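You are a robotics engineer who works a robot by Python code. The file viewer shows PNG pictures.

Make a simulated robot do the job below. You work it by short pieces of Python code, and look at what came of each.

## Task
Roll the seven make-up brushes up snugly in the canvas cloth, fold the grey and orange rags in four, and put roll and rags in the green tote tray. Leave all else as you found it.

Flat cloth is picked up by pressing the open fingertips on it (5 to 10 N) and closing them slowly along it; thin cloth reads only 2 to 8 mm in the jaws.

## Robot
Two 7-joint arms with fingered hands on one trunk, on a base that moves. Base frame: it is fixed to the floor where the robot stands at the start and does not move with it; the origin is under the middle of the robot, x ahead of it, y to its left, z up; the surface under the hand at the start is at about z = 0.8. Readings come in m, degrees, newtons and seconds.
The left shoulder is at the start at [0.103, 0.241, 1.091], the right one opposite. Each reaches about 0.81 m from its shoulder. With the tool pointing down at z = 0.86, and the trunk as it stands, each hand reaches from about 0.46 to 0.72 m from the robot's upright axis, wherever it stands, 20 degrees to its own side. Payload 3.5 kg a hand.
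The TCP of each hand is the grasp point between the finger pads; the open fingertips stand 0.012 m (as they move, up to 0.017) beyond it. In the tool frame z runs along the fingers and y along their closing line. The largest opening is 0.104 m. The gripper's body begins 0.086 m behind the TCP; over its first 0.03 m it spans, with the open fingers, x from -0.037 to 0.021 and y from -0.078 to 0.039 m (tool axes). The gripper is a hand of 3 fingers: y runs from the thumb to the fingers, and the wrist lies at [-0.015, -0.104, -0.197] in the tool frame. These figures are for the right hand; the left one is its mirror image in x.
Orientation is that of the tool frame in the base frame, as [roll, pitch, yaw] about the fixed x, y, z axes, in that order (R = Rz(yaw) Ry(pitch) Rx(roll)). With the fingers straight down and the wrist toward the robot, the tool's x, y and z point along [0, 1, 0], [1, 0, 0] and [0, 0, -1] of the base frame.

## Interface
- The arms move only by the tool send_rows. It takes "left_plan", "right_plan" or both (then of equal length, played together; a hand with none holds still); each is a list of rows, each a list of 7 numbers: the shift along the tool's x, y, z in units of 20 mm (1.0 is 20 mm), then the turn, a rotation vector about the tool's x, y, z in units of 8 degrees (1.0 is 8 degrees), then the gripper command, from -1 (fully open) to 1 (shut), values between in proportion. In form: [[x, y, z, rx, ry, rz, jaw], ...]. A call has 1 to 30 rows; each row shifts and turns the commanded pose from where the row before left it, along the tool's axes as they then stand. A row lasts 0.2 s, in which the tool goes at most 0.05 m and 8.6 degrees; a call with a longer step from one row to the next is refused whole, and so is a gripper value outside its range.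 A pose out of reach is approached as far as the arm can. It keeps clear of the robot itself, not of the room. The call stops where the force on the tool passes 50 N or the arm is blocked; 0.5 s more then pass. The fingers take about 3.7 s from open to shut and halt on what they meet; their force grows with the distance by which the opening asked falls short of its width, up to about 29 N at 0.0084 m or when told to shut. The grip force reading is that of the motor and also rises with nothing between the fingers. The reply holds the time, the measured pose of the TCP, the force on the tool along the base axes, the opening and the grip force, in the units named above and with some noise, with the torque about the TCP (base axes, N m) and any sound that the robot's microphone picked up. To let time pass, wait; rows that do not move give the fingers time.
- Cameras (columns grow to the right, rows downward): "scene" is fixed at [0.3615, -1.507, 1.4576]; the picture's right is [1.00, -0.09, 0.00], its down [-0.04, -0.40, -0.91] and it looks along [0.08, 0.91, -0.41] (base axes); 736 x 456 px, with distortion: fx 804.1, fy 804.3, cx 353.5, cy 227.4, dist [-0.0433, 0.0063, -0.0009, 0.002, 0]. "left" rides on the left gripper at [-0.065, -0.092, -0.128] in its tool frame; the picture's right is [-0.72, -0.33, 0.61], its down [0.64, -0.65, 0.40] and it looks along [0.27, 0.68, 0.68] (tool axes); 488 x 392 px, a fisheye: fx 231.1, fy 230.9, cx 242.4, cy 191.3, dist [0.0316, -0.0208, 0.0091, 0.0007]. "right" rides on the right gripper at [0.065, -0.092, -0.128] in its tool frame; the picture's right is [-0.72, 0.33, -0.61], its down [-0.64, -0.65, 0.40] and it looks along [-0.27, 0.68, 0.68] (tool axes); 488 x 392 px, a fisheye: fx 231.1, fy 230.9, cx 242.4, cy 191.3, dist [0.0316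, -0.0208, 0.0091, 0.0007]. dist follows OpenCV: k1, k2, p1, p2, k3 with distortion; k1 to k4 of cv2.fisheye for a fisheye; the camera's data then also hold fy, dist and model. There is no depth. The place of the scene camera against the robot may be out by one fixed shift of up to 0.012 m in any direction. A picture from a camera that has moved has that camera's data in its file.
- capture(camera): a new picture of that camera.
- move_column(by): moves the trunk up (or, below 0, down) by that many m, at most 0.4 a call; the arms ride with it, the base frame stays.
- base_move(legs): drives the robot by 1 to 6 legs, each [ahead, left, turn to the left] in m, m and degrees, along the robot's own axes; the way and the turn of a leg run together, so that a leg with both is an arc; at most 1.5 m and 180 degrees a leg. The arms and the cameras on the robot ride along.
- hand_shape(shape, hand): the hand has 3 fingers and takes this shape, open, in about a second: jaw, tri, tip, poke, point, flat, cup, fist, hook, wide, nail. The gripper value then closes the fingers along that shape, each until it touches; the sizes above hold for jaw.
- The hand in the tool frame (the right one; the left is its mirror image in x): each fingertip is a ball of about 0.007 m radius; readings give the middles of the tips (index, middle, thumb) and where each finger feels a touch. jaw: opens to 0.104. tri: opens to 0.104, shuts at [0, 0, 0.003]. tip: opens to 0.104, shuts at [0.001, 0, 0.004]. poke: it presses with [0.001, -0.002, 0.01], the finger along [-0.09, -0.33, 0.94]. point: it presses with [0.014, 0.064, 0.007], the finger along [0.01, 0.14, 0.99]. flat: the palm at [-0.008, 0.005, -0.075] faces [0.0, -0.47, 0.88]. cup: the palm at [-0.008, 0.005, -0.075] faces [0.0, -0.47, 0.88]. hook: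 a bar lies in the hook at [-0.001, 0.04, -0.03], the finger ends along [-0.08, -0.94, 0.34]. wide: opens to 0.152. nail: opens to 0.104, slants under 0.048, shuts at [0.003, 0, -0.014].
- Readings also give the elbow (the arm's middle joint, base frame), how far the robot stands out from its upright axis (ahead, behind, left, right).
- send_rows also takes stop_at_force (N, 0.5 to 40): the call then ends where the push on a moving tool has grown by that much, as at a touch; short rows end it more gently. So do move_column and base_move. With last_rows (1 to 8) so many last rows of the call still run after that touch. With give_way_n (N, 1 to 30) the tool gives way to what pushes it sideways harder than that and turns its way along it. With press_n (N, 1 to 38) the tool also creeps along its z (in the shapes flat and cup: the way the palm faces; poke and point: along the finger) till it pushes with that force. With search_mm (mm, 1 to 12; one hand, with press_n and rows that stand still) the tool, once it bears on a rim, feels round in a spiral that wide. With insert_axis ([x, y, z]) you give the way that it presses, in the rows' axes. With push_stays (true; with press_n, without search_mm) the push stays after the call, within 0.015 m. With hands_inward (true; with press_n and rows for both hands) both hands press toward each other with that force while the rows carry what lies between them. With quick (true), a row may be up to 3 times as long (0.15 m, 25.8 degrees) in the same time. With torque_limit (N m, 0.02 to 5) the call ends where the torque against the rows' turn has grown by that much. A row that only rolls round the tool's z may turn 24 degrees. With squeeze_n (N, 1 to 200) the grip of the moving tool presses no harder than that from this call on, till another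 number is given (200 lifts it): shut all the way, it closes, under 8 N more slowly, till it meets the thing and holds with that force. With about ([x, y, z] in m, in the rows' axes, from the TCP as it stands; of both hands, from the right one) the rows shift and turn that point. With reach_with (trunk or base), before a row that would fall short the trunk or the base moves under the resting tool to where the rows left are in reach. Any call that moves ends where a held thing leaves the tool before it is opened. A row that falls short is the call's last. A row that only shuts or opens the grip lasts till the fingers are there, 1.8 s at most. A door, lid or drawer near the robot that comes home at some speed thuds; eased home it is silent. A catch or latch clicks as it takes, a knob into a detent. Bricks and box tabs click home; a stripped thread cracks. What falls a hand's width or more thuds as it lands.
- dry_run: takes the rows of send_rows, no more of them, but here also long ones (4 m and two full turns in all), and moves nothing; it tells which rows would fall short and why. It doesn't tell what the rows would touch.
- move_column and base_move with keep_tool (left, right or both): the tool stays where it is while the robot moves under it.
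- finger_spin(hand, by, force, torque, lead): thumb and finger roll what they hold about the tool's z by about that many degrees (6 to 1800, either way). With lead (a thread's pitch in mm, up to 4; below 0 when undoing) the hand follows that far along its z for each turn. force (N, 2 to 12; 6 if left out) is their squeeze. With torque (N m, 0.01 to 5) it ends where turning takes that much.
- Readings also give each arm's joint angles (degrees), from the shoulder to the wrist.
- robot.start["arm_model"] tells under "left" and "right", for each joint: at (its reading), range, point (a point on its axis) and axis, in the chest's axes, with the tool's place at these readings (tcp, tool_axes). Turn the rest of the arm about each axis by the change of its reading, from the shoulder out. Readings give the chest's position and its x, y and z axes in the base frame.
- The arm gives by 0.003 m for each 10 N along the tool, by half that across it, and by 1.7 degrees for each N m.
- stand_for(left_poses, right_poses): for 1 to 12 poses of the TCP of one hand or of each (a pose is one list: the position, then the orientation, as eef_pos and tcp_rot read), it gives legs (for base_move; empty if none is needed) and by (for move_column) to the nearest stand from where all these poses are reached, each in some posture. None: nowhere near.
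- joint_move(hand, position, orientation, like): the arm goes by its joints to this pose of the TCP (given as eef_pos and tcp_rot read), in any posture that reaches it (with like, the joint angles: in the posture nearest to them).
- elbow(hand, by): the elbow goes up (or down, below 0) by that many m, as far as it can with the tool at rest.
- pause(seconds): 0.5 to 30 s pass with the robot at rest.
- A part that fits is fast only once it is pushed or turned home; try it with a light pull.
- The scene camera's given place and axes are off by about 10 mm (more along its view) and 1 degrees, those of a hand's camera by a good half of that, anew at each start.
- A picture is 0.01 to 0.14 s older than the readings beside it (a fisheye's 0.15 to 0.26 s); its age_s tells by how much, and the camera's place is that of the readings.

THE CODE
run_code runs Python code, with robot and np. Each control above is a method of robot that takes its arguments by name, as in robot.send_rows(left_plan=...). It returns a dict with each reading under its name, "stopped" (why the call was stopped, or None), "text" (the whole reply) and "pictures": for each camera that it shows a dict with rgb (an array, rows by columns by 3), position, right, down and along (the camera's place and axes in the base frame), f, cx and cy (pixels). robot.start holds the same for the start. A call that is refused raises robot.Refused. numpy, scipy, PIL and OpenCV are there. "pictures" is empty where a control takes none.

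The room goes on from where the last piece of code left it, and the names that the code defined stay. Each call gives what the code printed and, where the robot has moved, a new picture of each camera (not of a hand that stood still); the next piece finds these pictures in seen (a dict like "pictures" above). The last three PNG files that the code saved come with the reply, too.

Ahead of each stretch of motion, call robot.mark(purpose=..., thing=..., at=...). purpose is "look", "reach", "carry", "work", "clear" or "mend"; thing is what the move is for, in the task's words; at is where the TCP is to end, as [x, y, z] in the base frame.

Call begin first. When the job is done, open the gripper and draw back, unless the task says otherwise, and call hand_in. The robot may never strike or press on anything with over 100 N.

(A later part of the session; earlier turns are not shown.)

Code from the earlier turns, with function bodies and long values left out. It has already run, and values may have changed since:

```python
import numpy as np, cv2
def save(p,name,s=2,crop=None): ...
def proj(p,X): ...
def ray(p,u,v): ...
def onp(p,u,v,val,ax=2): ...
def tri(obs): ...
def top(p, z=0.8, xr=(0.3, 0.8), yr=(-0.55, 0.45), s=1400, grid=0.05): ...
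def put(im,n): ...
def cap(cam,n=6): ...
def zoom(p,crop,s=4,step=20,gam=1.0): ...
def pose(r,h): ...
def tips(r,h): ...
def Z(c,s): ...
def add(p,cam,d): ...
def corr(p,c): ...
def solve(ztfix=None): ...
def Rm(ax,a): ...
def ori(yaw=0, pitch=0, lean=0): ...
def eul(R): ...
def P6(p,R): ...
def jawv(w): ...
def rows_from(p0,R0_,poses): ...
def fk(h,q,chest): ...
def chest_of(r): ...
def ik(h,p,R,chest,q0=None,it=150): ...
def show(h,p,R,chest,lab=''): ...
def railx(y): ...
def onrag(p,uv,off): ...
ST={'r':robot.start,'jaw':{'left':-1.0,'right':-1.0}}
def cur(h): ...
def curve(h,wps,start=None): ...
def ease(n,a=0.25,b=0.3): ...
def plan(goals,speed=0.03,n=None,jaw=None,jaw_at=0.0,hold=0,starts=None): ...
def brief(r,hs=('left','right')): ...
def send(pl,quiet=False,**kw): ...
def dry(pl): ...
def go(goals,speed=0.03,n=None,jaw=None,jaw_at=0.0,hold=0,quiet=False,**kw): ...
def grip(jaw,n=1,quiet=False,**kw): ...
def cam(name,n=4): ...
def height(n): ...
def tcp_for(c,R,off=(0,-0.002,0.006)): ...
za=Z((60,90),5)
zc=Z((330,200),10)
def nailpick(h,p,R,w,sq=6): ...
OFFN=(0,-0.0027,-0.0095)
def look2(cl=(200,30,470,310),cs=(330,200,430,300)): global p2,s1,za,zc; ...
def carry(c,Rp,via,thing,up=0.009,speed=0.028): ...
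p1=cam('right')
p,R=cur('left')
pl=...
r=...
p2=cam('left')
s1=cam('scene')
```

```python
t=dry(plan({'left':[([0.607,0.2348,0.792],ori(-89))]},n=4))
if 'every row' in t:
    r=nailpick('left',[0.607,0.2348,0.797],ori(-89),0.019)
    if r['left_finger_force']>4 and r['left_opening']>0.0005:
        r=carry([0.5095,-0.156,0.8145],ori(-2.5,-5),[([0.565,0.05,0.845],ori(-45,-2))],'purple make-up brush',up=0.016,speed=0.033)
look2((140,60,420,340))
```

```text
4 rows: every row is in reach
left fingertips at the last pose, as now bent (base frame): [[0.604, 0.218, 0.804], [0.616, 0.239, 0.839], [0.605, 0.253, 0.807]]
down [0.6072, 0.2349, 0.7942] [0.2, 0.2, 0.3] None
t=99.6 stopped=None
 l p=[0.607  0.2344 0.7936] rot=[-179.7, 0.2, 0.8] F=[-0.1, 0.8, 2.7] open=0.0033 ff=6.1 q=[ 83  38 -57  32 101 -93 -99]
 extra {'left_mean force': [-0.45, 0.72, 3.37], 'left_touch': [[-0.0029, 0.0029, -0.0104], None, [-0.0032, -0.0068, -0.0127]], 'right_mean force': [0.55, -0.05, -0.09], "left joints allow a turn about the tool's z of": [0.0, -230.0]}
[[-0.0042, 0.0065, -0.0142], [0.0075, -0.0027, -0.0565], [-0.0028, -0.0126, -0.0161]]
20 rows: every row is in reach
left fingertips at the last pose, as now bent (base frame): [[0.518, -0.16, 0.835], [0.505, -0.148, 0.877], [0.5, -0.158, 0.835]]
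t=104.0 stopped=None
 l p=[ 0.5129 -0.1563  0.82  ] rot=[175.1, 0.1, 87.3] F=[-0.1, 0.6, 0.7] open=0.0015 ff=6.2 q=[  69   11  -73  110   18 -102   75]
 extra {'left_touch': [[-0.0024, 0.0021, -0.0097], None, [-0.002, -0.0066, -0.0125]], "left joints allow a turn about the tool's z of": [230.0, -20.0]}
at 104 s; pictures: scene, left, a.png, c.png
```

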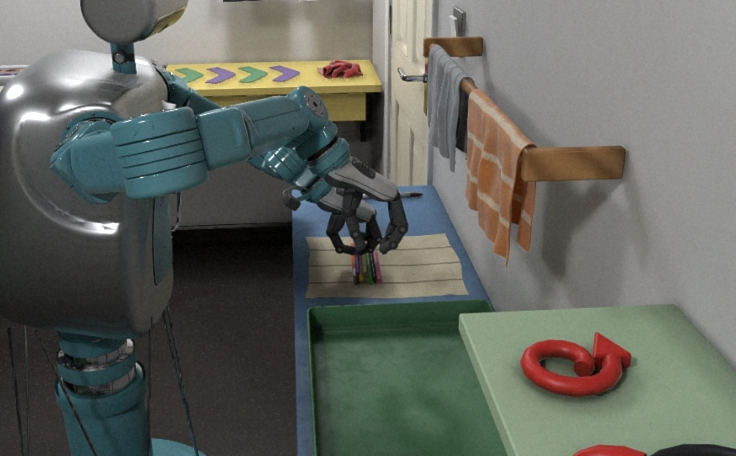

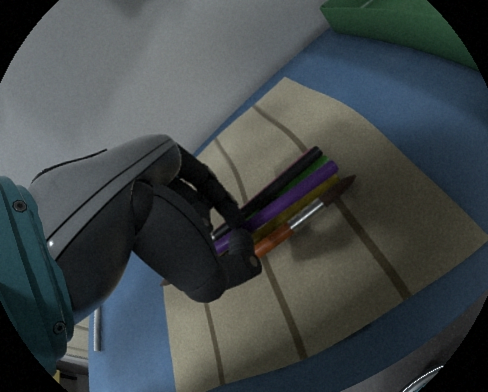

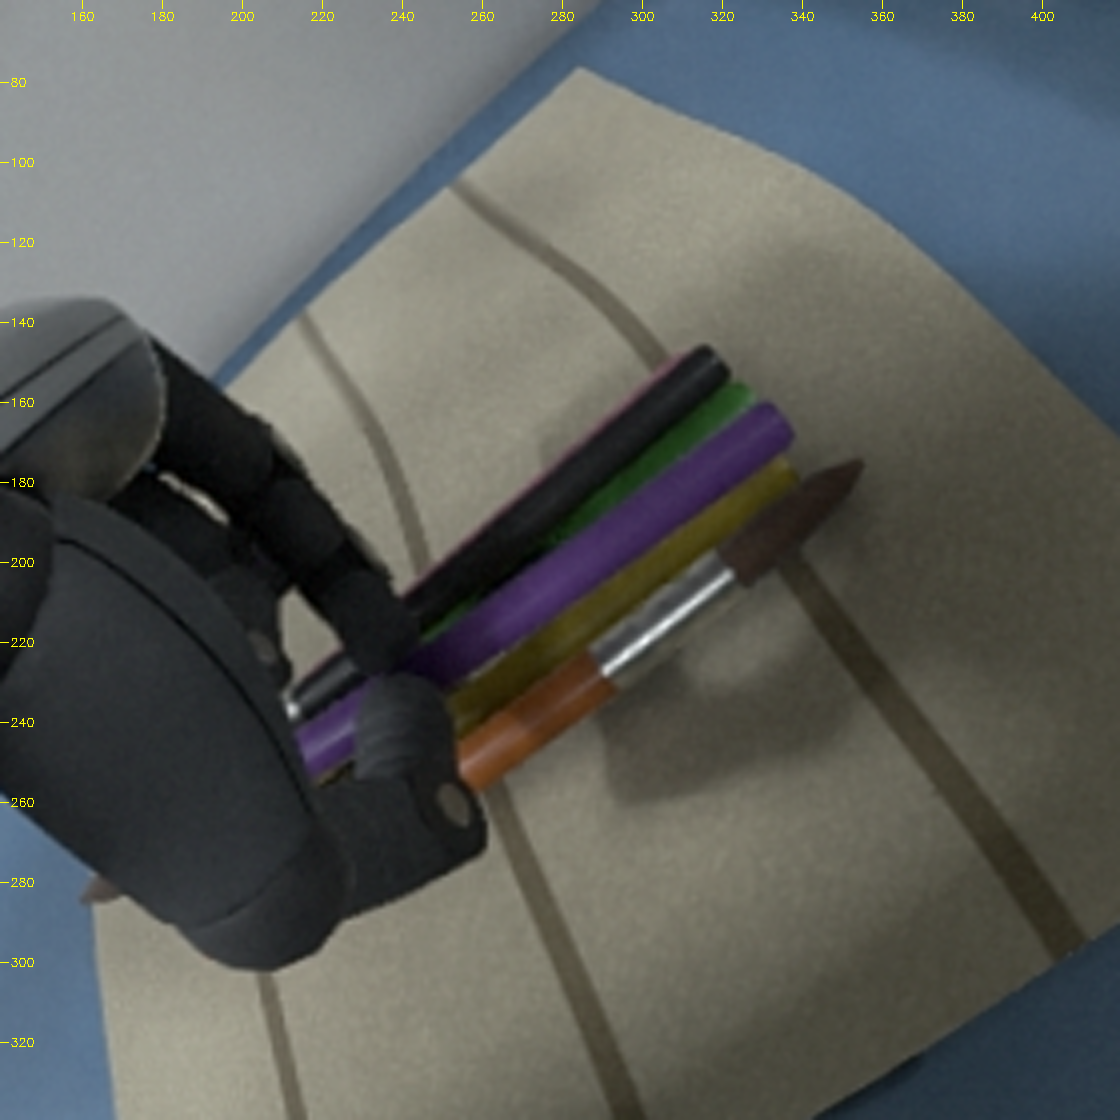

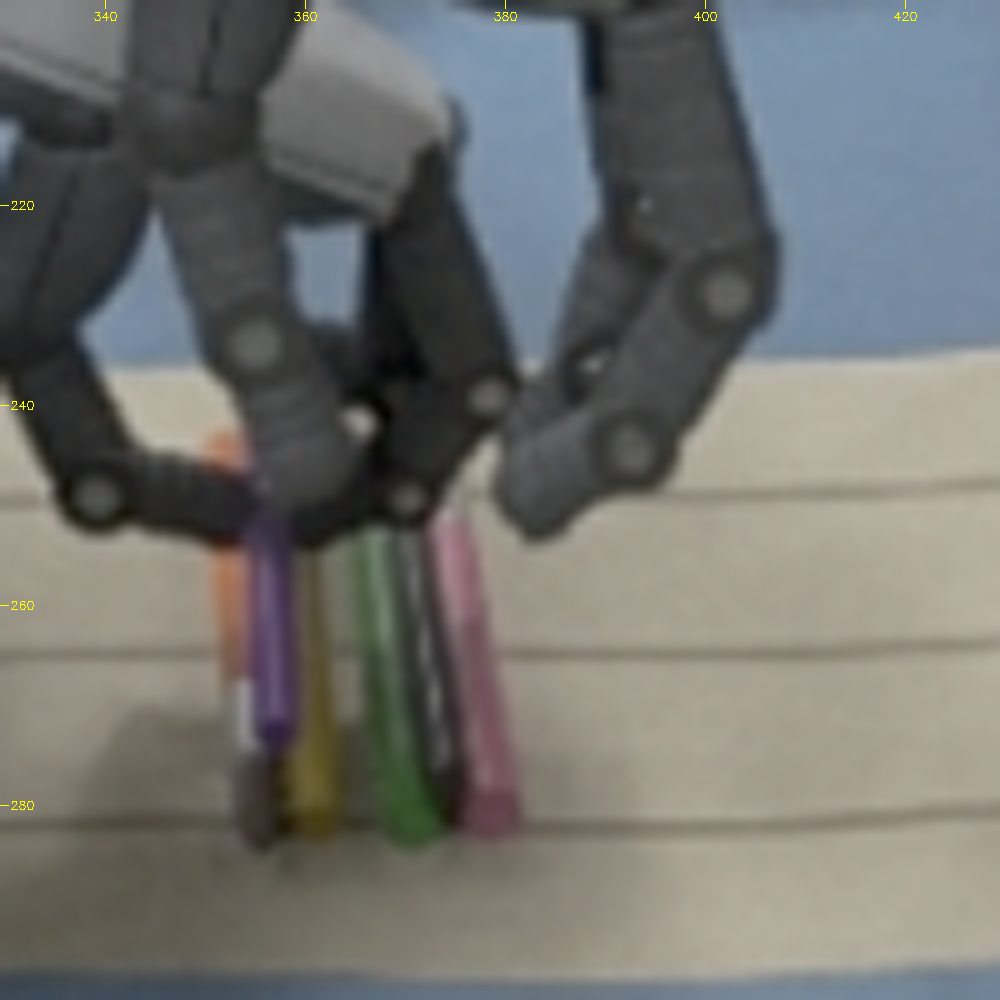

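```python
ye=tri([(p2,*za(778,420)),(s1,*zc(276,733))]);print(ye)
p,R=cur('left');c=p+R@np.array(OFFN);d=c-ye[0];ang=np.degrees(np.arctan2(d[0],d[1]));print(c,ang,np.degrees(np.arctan2(d[2],d[1])))
Rn=Rm('z',float(np.clip(ang-2.5,-3,3)))@R
r=go({'left':[(tcp_for([0.5098,-0.156,0.8185],Rn,OFFN),Rn)]},n=3,quiet=True)
robot.mark(purpose='clear',thing='purple make-up brush',at=list(cur('left')[0]+[0,0,0.02]))
r=grip({'left':jawv(0.017)},n=1,quiet=True)
robot.mark(purpose='reach',thing='white make-up brush',at=[0.611,0.186,0.796])
p,R=cur('left')
pl=plan({'left':[(p+[0.0,0.004,0.018],ori(-5,-4)),([0.565,0.04,0.845],ori(-55,0)),([0.611,0.1865,0.815],ori(-90))]},jaw={'left':jawv(0.024)},jaw_at=0.2,speed=0.035)
if 'every row' in dry(pl): r=send(pl);print(tips(r,'left'))
p2=cam('left');put(top(p2,z=0.806,xr=(0.46,0.74),yr=(0.1,0.3),s=4000,grid=0.01),'a.png')
s1=cam('scene');put(zoom(s1,(330,200,430,300),10,gam=0.7),'c.png')
p1=cam('right');put(top(p1,z=0.81,xr=(0.45,0.65),yr=(-0.3,0.0),s=4000,grid=0.01),'b.png')
```

```text
(array([ 0.5037, -0.2354,  0.8245]), [array([0.5, 0.5]), array([ 0.2, -0.2])])
[ 0.5094 -0.1561  0.8292] 4.089177284624979 3.419962984874802
15 rows: every row is in reach
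left fingertips at the last pose, as now bent (base frame): [[0.608, 0.171, 0.829], [0.619, 0.191, 0.865], [0.608, 0.203, 0.83]]
t=109.6 stopped=None
 l p=[0.6107 0.1873 0.8164] rot=[-180.0, -0.3, 0.1] F=[-0.2, 0.0, 0.2] open=0.0237 ff=0.0 q=[ 81  39 -54  47 100 -91 -87]
 extra {"left joints allow a turn about the tool's z of": [20.0, -230.0]}
[[0.6071 0.1678 0.8292]
 [0.6191 0.1915 0.8647]
 [0.6084 0.2075 0.8307]]
at 110 s; pictures: scene, left, a.png, c.png, b.png
```

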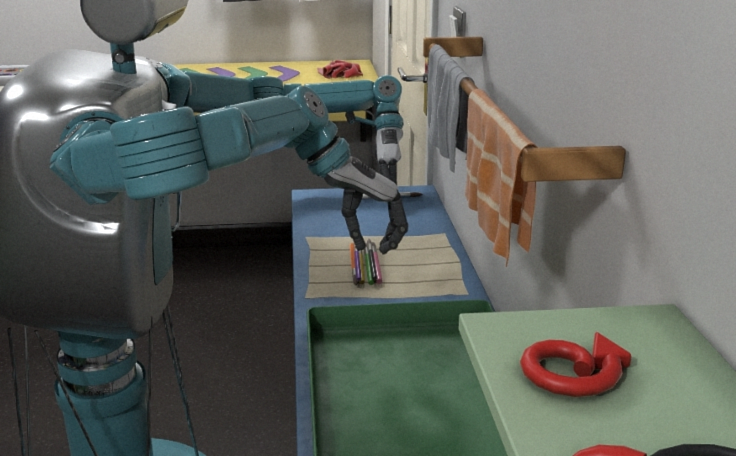

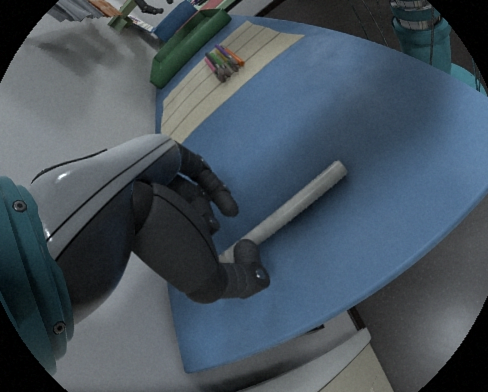

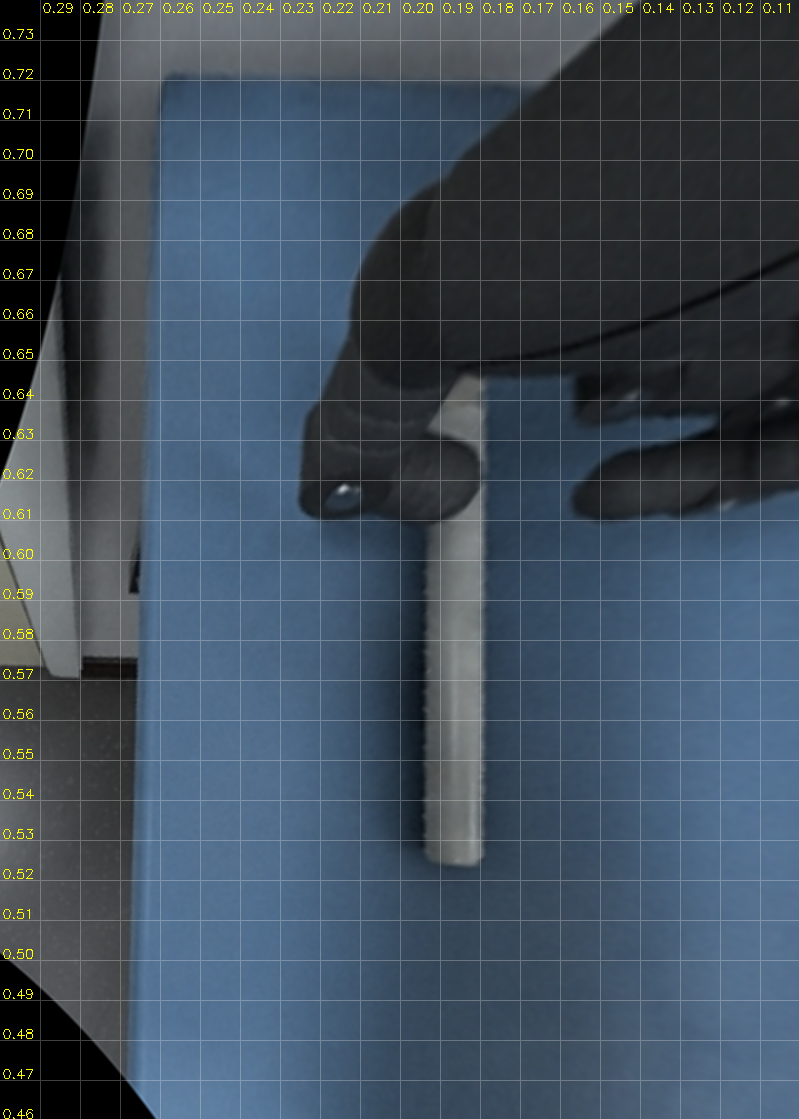

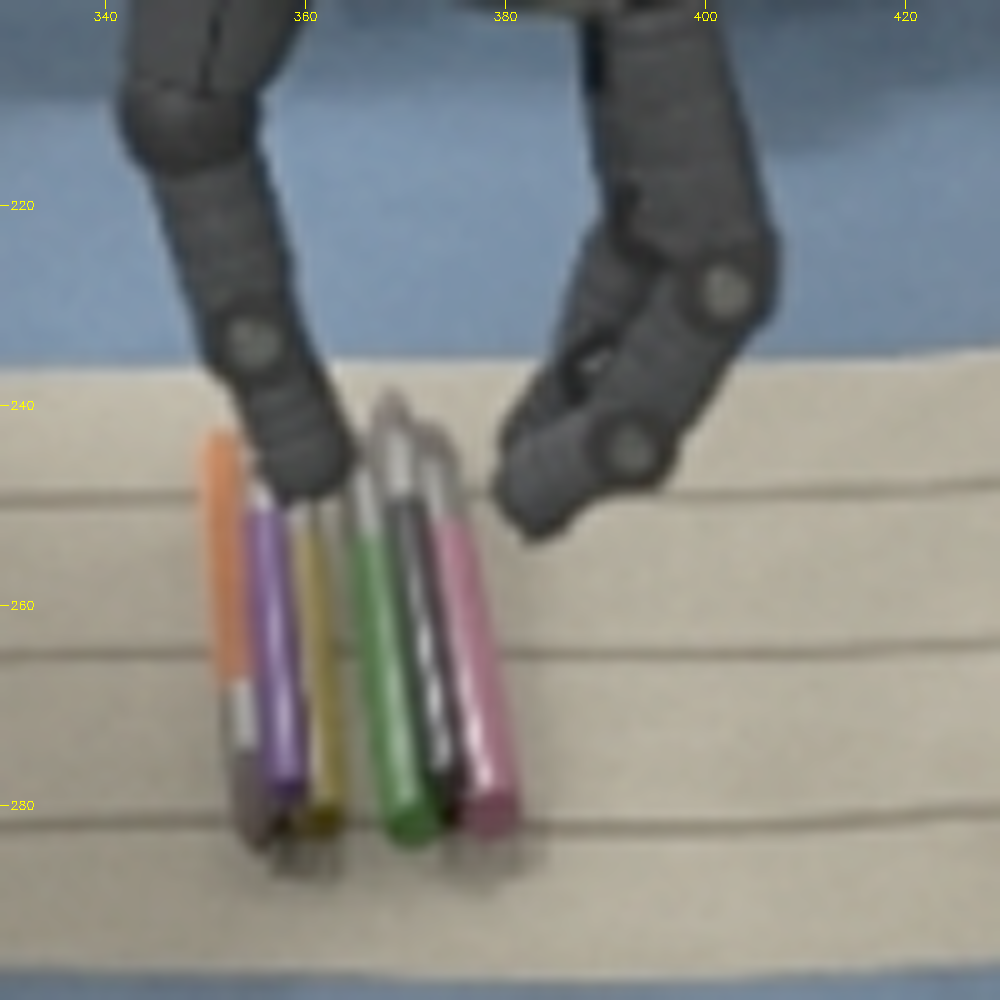

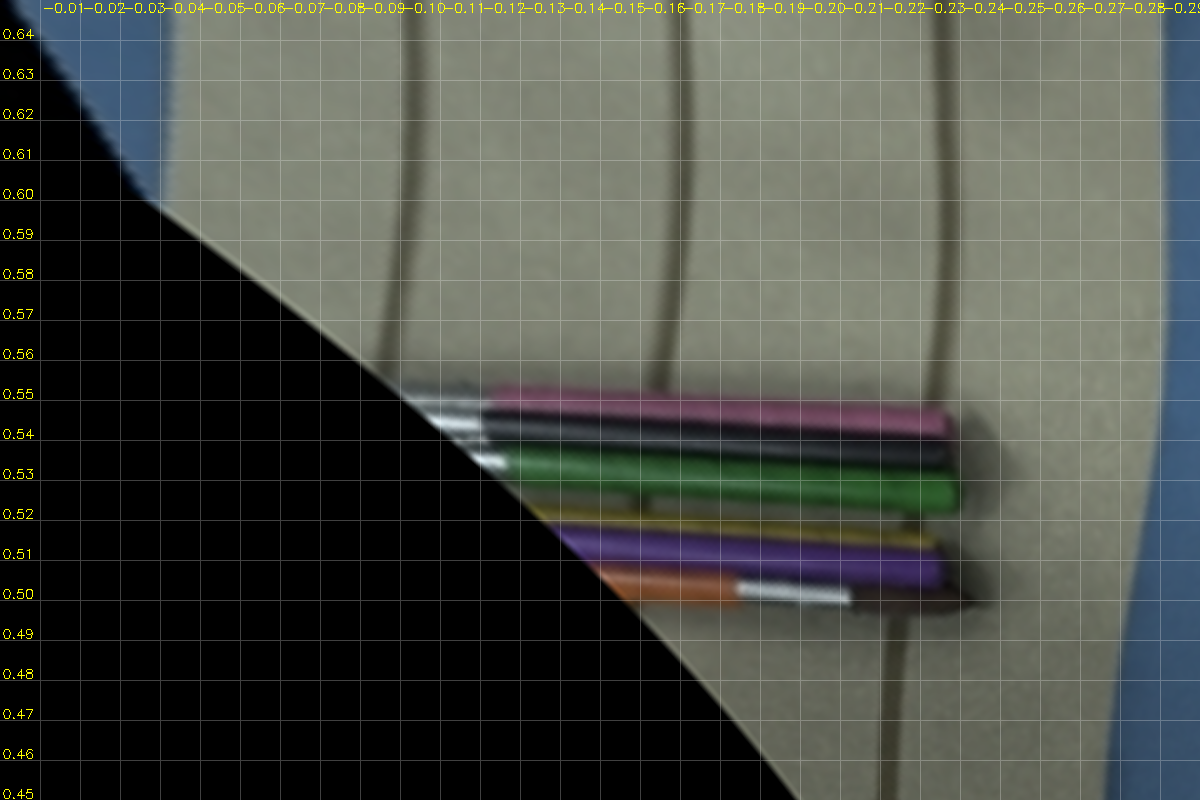

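```python
r=nailpick('left',[0.611,0.1868,0.797],ori(-90),0.024)
if r['left_finger_force']>4 and r['left_opening']>0.0005:
    r=carry([0.5225,-0.153,0.8245],ori(-3,-5),[([0.57,0.03,0.848],ori(-45,-2))],'white make-up brush',up=0.008,speed=0.033)
look2((140,60,420,340))
```

```text
down [0.611, 0.186, 0.7942] [0.0, 0.3, -0.1] None
t=113.5 stopped=None
 l p=[0.6114 0.1867 0.7932] rot=[-179.9, 0.2, 0.1] F=[-0.4, 1.3, 2.8] open=0.0070 ff=6.4 q=[ 80  37 -55  43  99 -90 -90]
 extra {'left_mean force': [-0.14, 1.29, 3.86], 'left_touch': [[-0.0038, 0.0054, -0.0122], None, [-0.003, -0.0067, -0.0147]], 'right_mean force': [0.74, 0.05, -0.08], "left joints allow a turn about the tool's z of": [10.0, -230.0]}
[[-0.0043, 0.0094, -0.0138], [0.0091, -0.0043, -0.0572], [-0.0029, -0.0128, -0.0153]]
19 rows: every row is in reach
left fingertips at the last pose, as now bent (base frame): [[0.532, -0.158, 0.836], [0.516, -0.144, 0.878], [0.51, -0.155, 0.836]]
t=117.7 stopped=None
 l p=[ 0.5243 -0.1533  0.8218] rot=[174.8, -0.1, 86.9] F=[-0.3, 0.4, 0.4] open=0.0067 ff=5.9 q=[  68   11  -70  109   16 -100   71]
 extra {'left_touch': [[-0.0041, 0.0036, -0.0136], None, [-0.0031, -0.0066, -0.0142]], "left joints allow a turn about the tool's z of": [220.0, -100.0]}
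at 118 s; pictures: scene, left, a.png, c.png
```

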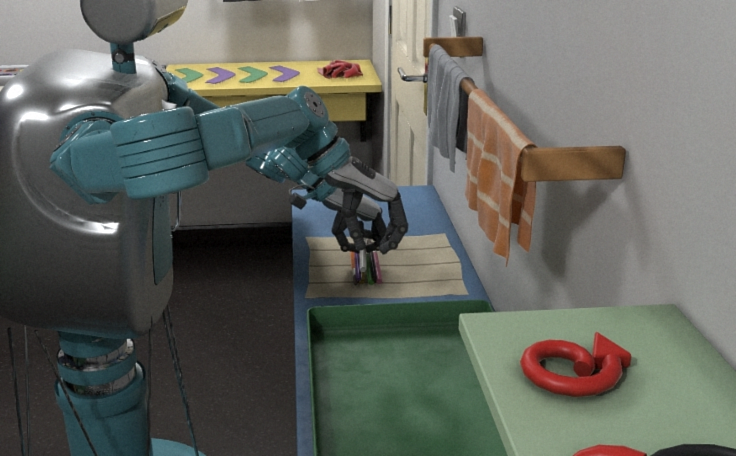

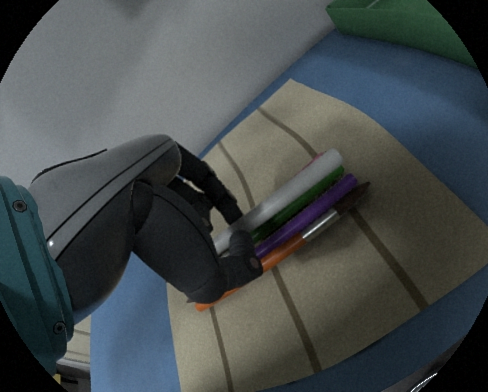

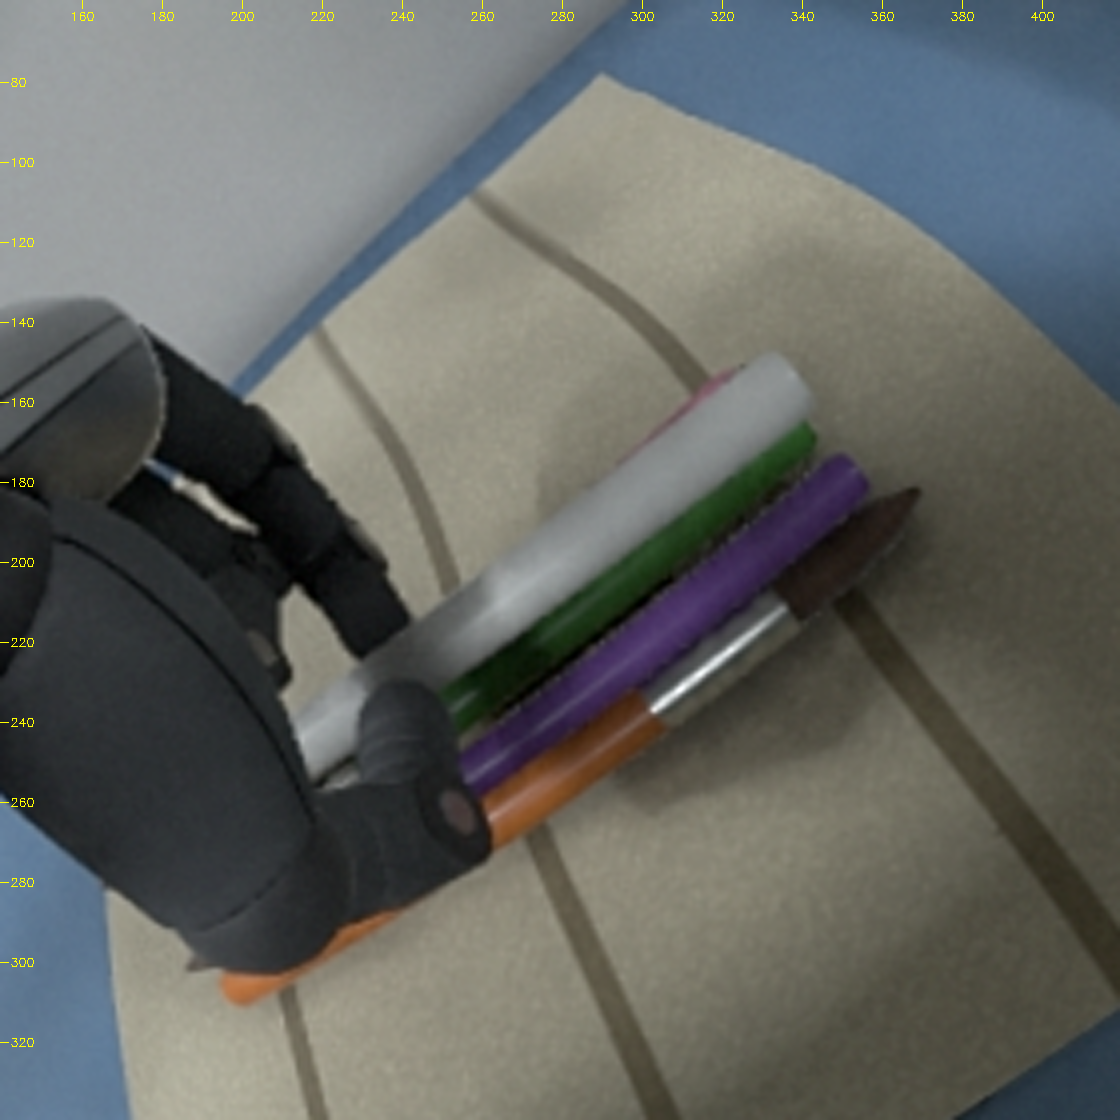

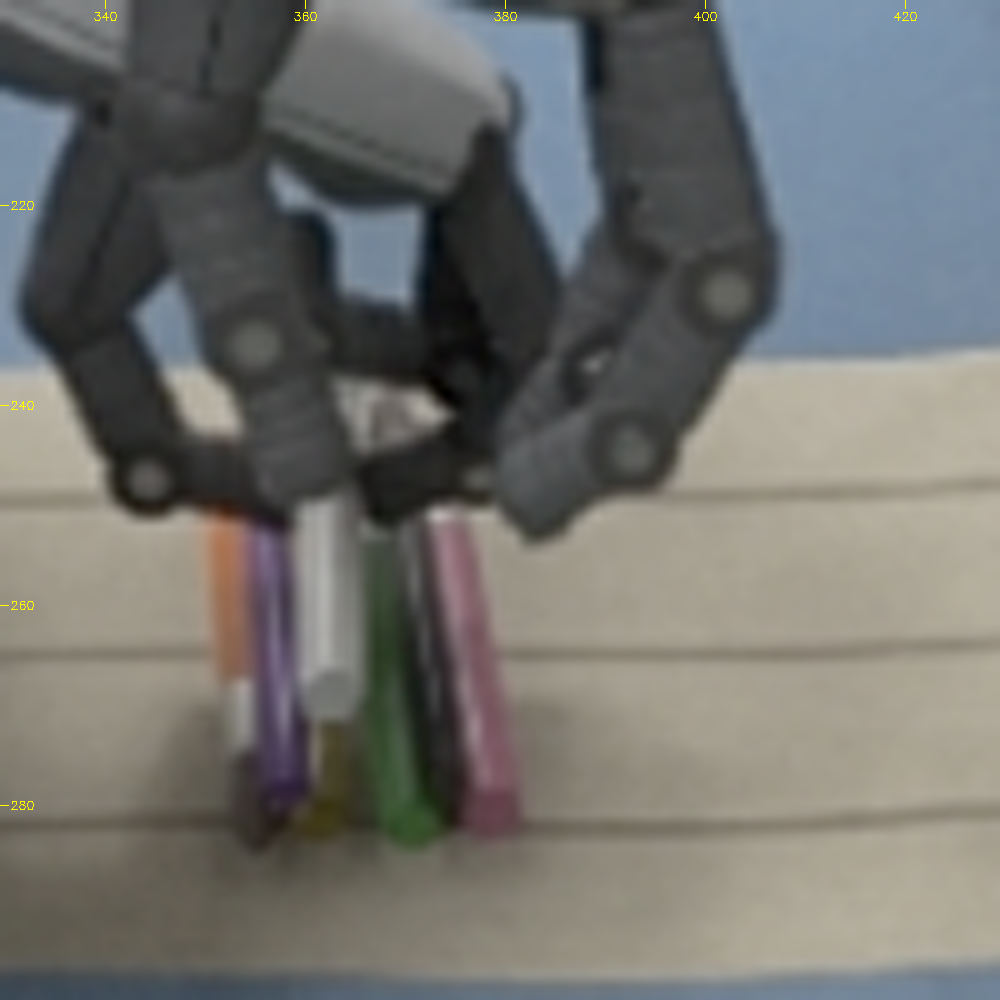

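```python
ye=tri([(p2,*za(797,380)),(s1,*zc(330,695))]);print(ye)
OW=(0,-0.0015,-0.014)
p,R=cur('left');c=p+R@np.array(OW);d=c-ye[0];ang=np.degrees(np.arctan2(d[0],d[1]));print(c,ang,np.degrees(np.arctan2(d[2],d[1])))
Rn=Rm('z',float(np.clip(ang-3,-3,3)))@R
r=go({'left':[(tcp_for([0.523,-0.152,0.8275],Rn,OW),Rn)]},n=3,quiet=True)
robot.mark(purpose='clear',thing='white make-up brush',at=list(cur('left')[0]+[0,0,0.02]))
r=grip({'left':jawv(0.021)},n=1)
look2((140,60,420,340))
```

```text
(array([ 0.5128, -0.2377,  0.8323]), [array([0.1, 0.2]), array([ 0.1, -0.1])])
[ 0.5215 -0.1532  0.8356] 5.897108028825909 2.2185047996543585
t=120.3 stopped=None
 l p=[ 0.5259 -0.1519  0.8136] rot=[174.8, -0.1, 89.7] F=[-0.4, 0.2, 0.1] open=0.0211 ff=0.0 q=[  68   10  -72  108   15 -101   74]
 extra {'left_mean force': [-0.33, 0.3, -0.01], 'right_mean force': [1.89, 0.2, 0.56], "left joints allow a turn about the tool's z of": [220.0, -20.0]}
at 120 s; pictures: scene, left, a.png, c.png
```

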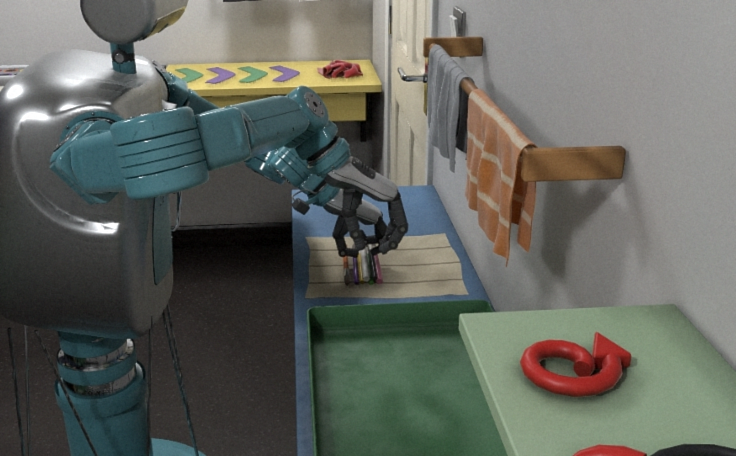

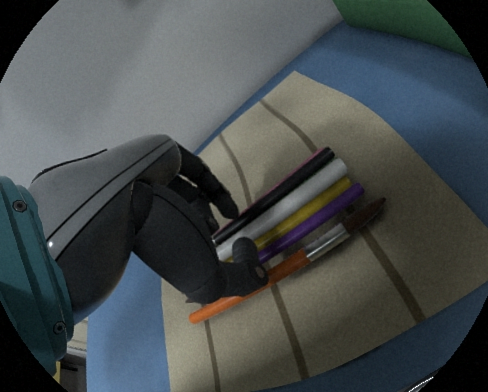

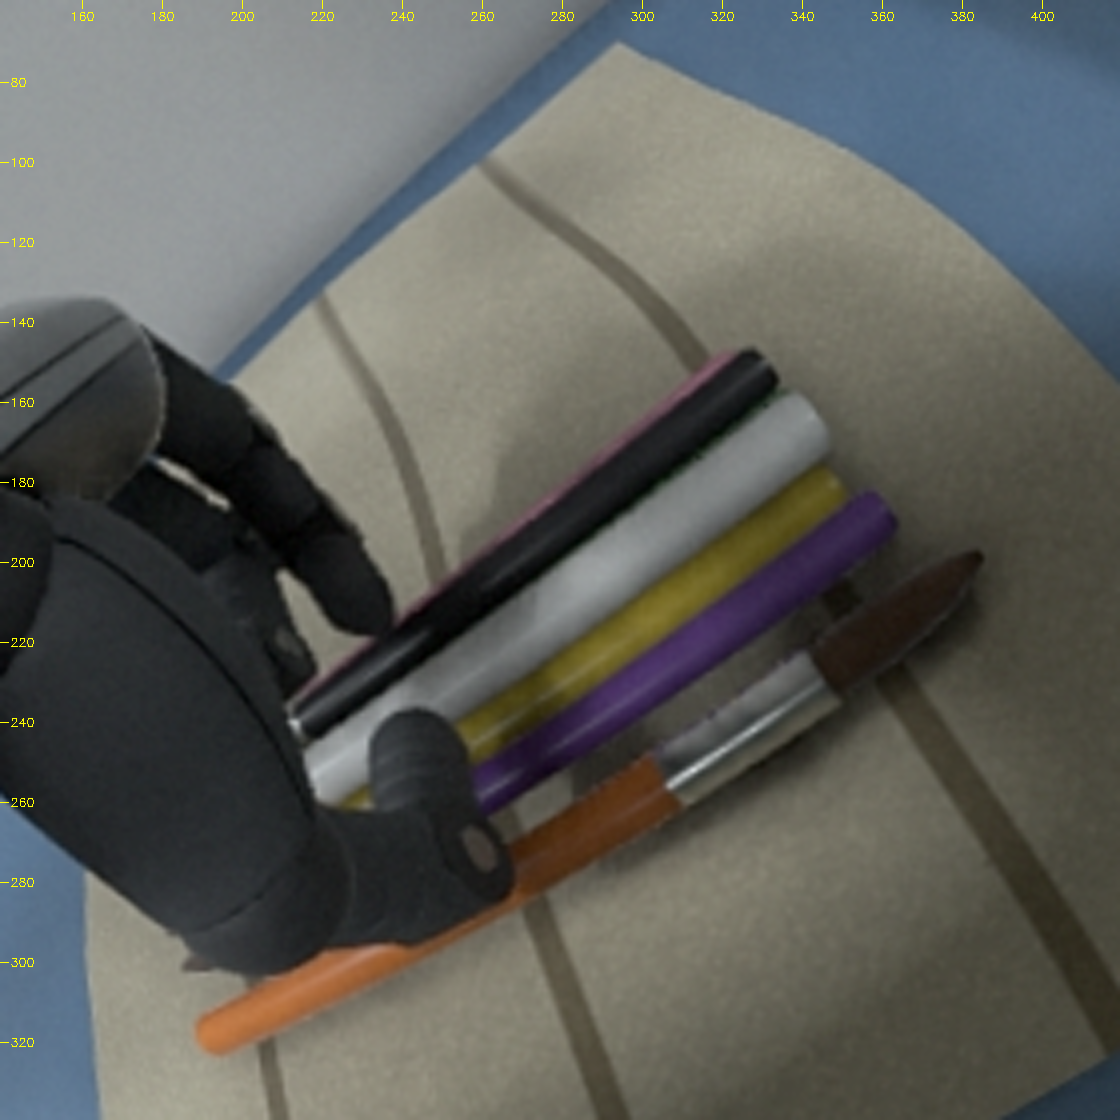

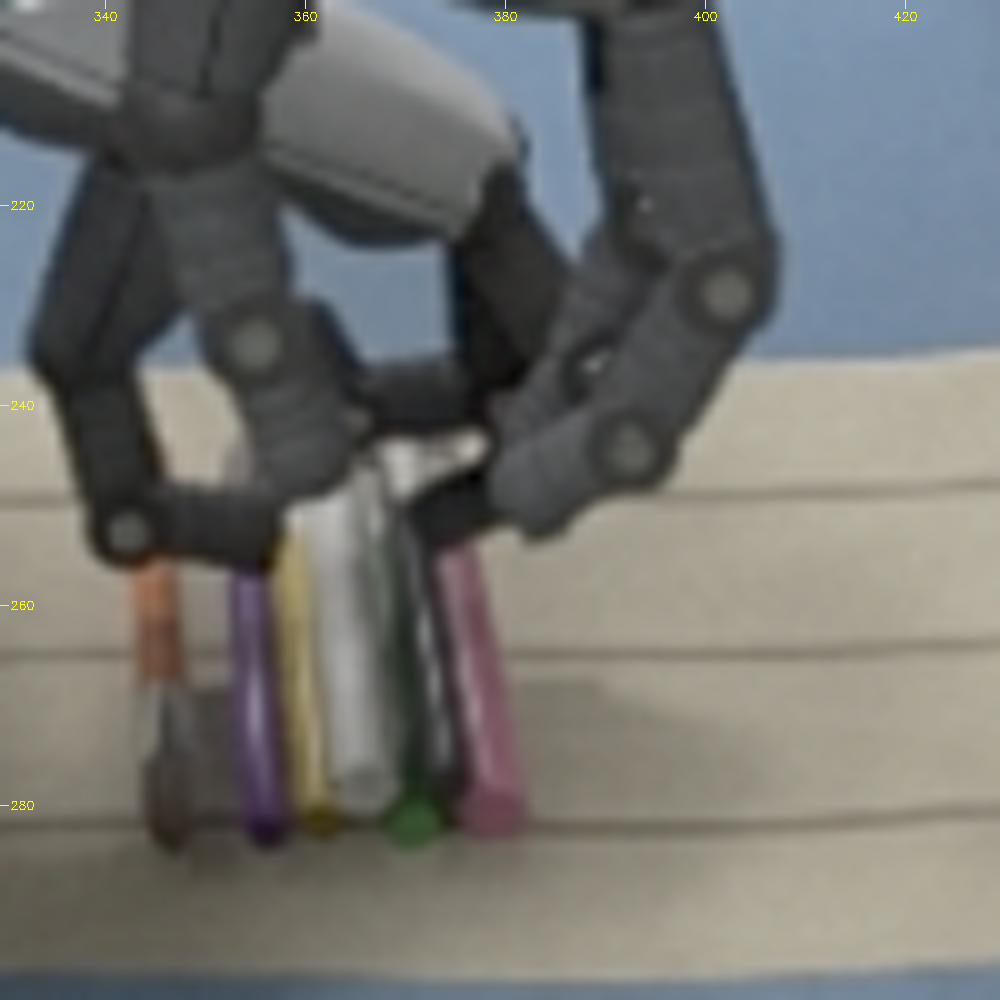

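```python
r=ST['r'];bx,by,_=r['robot x, y, heading'];print(chest_of(r))
def poses_for(h):
    s=1 if h=='left' else -1;y=-0.152+s*0.101;y2=-0.152+s*0.06
    return [('A',[0.425,y,0.785],ori(-2,-40)),('B',[0.395,y,0.804],ori(-2,-40)),('mid',[0.44,y,0.86],ori(-2,0)),('C',[0.49,y,0.83],ori(-2,30)),
            ('D-25',[0.47,y2,0.82],ori(-2,-25,s*15)),('D20',[0.48,y2,0.82],ori(-2,20,s*15)),('D55',[0.49,y2,0.825],ori(-2,55,s*15))]
print(robot.stand_for(left_poses=[P6(p,R) for _,p,R in poses_for('left')],right_poses=[P6(p,R) for _,p,R in poses_for('right')])['text'])
def chain(h,ps,chest,q0):
    q=np.array(q0,float)
    for lab,p,R in ps:
        q,e,a,pts=ik(h,p,R,chest,q0=q,it=70)
        print(h[0],lab,'err %.3f %.1f'%(e,a),np.round(q).astype(int),'elb',np.round(pts[3],2),'wr',np.round(pts[5],2))
for ch in ((np.array([bx,by,1.196]),np.eye(3)),):
    chain('left',poses_for('left'),ch,[40,40,-60,110,10,-80,70])
    chain('right',poses_for('right'),ch,[40,40,-60,110,-160,80,-100])
    chain('right',poses_for('right'),ch,[40,40,-60,110,10,-80,70])
```

```text
(array([ 0.0905, -0.1397,  1.0978]), array([[ 0.9731, -0.0018,  0.2302],
       [ 0.0018,  1.    ,  0.0004],
       [-0.2302,  0.    ,  0.9731]]))
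legs: [[0.075, 0.0, 0.0]]
by: 0.1
l A err 0.000 0.0 [ 16  29 -72 105 -55 -66  93] elb [0.11 0.22 0.93] wr [ 0.22 -0.03  0.87]
l B err 0.000 0.0 [  9  30 -68 112 -57 -67  87] elb [0.08 0.23 0.93] wr [ 0.19 -0.03  0.89]
l mid err 0.000 0.0 [ 37  25 -57 114  15 -92  58] elb [0.21 0.21 0.98] wr [ 0.34 -0.03  1.06]
l C err 0.000 0.0 [ 61  15 -68  69  54 -87  45] elb [0.29 0.15 1.06] wr [ 0.5  -0.04  1.05]
l D-25 err 0.000 0.0 [ 30  31 -69 108 -18 -56  85] elb [0.17 0.23 0.97] wr [ 0.3  -0.02  0.95]
l D20 err 0.000 0.0 [ 55  22 -69  84  50 -72  61] elb [0.27 0.19 1.04] wr [ 0.45 -0.03  1.03]
l D55 err 0.016 1.0 [ 69  -6 -66  15  76 -89  27] elb [0.31 0.04 1.1 ] wr [ 0.57 -0.03  1.02]
r A err 0.045 14.7 [  80   -3 -146  107 -163  104  -18] elb [ 0.32 -0.35  1.12] wr [ 0.22 -0.2   0.91]
r B err 0.049 12.7 [  82   -4 -146  115 -163  111  -17] elb [ 0.32 -0.34  1.13] wr [ 0.19 -0.2   0.93]
r mid err 0.000 0.0 [  86   32 -113  116 -144   73  -77] elb [ 0.29 -0.52  1.17] wr [ 0.34 -0.26  1.06]
r C err 0.000 0.0 [  79   20 -100   71 -101   69 -124] elb [ 0.31 -0.46  1.14] wr [ 0.5  -0.27  1.05]
r D-25 err 0.015 16.0 [  94    5 -146  110 -163   75  -15] elb [ 0.33 -0.39  1.2 ] wr [ 0.29 -0.24  0.97]
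r D20 err 0.216 23.7 [ 118   -6 -146   96 -135   -3  -26] elb [ 0.3  -0.34  1.32] wr [ 0.39 -0.18  1.1 ]
r D55 err 0.166 37.9 [  79   -7 -146    5 -163  -88   19] elb [ 0.31 -0.33  1.11] wr [ 0.59 -0.3   1.06]
r A err 0.000 0.0 [ 15  30 -71 105 -55 -69  93] elb [ 0.11 -0.51  0.93] wr [ 0.22 -0.26  0.87]
r B err 0.000 0.0 [  7  31 -66 113 -58 -69  88] elb [ 0.07 -0.51  0.93] wr [ 0.19 -0.26  0.89]
r mid err 0.000 0.0 [ 35  26 -53 116  13 -93  59] elb [ 0.2  -0.5   0.98] wr [ 0.34 -0.26  1.06]
r C err 0.000 0.0 [ 59  18 -66  71  53 -88  48] elb [ 0.29 -0.45  1.06] wr [ 0.5  -0.27  1.05]
r D-25 err 0.000 0.0 [ 29  32 -68 109 -20 -59  88] elb [ 0.17 -0.52  0.97] wr [ 0.29 -0.27  0.94]
r D20 err 0.000 0.0 [ 53  25 -67  87  49 -73  64] elb [ 0.26 -0.49  1.03] wr [ 0.44 -0.28  1.03]
r D55 err 0.008 0.5 [ 68  -2 -66  19  77 -88  30] elb [ 0.31 -0.35  1.1 ] wr [ 0.57 -0.28  1.02]
at 120 s; pictures: scene
```

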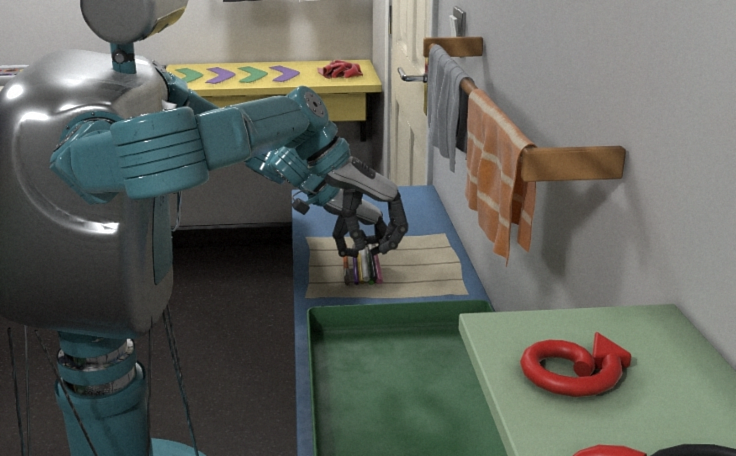

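```python
robot.mark(purpose='clear',thing='make-up brushes',at=[0.526,-0.152,0.914])
r=robot.move_column(by=0.1);ST['r']=r;brief(r);print(chest_of(r),r['trunk travel left (down, up)'])
robot.mark(purpose='reach',thing='canvas cloth',at=[0.43,-0.051,0.80])
r=robot.hand_shape(shape='jaw',hand='left');ST['r']=r;ST['jaw']['left']=-1.0
ch=chest_of(r)
qa=np.array(r['right_joint angles'])
tgt=([0.44,-0.30,0.90],ori(-2,-25))
qb,e,a,_=ik('right',*tgt,ch,q0=[30,32,-68,109,-20,-59,88]);print(qb,e,a)
for u in np.linspace(0,1,11):
    tp,tR,pts,_=fk('right',qa+(qb-qa)*u,ch);print('%.1f'%u,np.round(tp,2),'wr',np.round(pts[5],2),'cam',np.round(tp+tR@[0.065,-0.092,-0.128],2))
p2=cam('left');put(top(p2,z=0.801,xr=(0.36,0.74),yr=(-0.32,0.03),s=3300,grid=0.01),'a.png')
p1=cam('right');put(top(p1,z=0.801,xr=(0.36,0.74),yr=(-0.32,0.03),s=3300,grid=0.01),'b.png')
```

```text
t=122.1 stopped=None
 l p=[ 0.5262 -0.1517  0.9129] rot=[174.9, 0.1, 89.7] F=[-0.1, 0.5, 0.2] open=0.0211 ff=0.1 q=[ 45  -1 -49 100  -4 -98  48]
 r p=[ 0.5092 -0.4086  1.0597] rot=[179.8, 0.0, 80.5] F=[0.8, -0.3, -0.6] open=0.0181 ff=0.0 q=[ 100   62  -80  122 -118   86 -112]
(array([ 0.0562, -0.1397,  1.1978]), array([[ 0.9909, -0.0018,  0.1342],
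       [ 0.0018,  1.    ,  0.0003],
       [-0.1342, -0.0001,  0.991 ]])) [-0.292, 0.462]
[ 18.7644  38.0253 -49.1523 139.5123 -20.6045 -83.408   60.9096] 2.0770370905276122e-16 1.2533304406991137e-14
0.0 [ 0.51 -0.41  1.06] wr [ 0.4  -0.41  1.26] cam [ 0.43 -0.33  1.19]
0.1 [ 0.48 -0.3   1.04] wr [ 0.4  -0.39  1.23] cam [ 0.42 -0.29  1.2 ]
0.2 [ 0.45 -0.21  1.05] wr [ 0.39 -0.37  1.19] cam [ 0.42 -0.27  1.21]
0.3 [ 0.42 -0.15  1.1 ] wr [ 0.38 -0.36  1.17] cam [ 0.44 -0.28  1.21]
0.4 [ 0.42 -0.13  1.15] wr [ 0.37 -0.35  1.14] cam [ 0.45 -0.29  1.18]
0.5 [ 0.44 -0.14  1.18] wr [ 0.36 -0.34  1.11] cam [ 0.46 -0.3   1.13]
0.6 [ 0.47 -0.17  1.18] wr [ 0.34 -0.33  1.09] cam [ 0.44 -0.3   1.07]
0.7 [ 0.51 -0.21  1.14] wr [ 0.32 -0.32  1.07] cam [ 0.41 -0.28  1.02]
0.8 [ 0.52 -0.25  1.07] wr [ 0.3  -0.32  1.06] cam [ 0.36 -0.26  0.99]
0.9 [ 0.49 -0.28  0.98] wr [ 0.28 -0.31  1.05] cam [ 0.33 -0.24  0.98]
1.0 [ 0.44 -0.3   0.9 ] wr [ 0.26 -0.31  1.03] cam [ 0.3  -0.23  0.98]
at 123 s; pictures: scene, right, left, a.png, b.png
```

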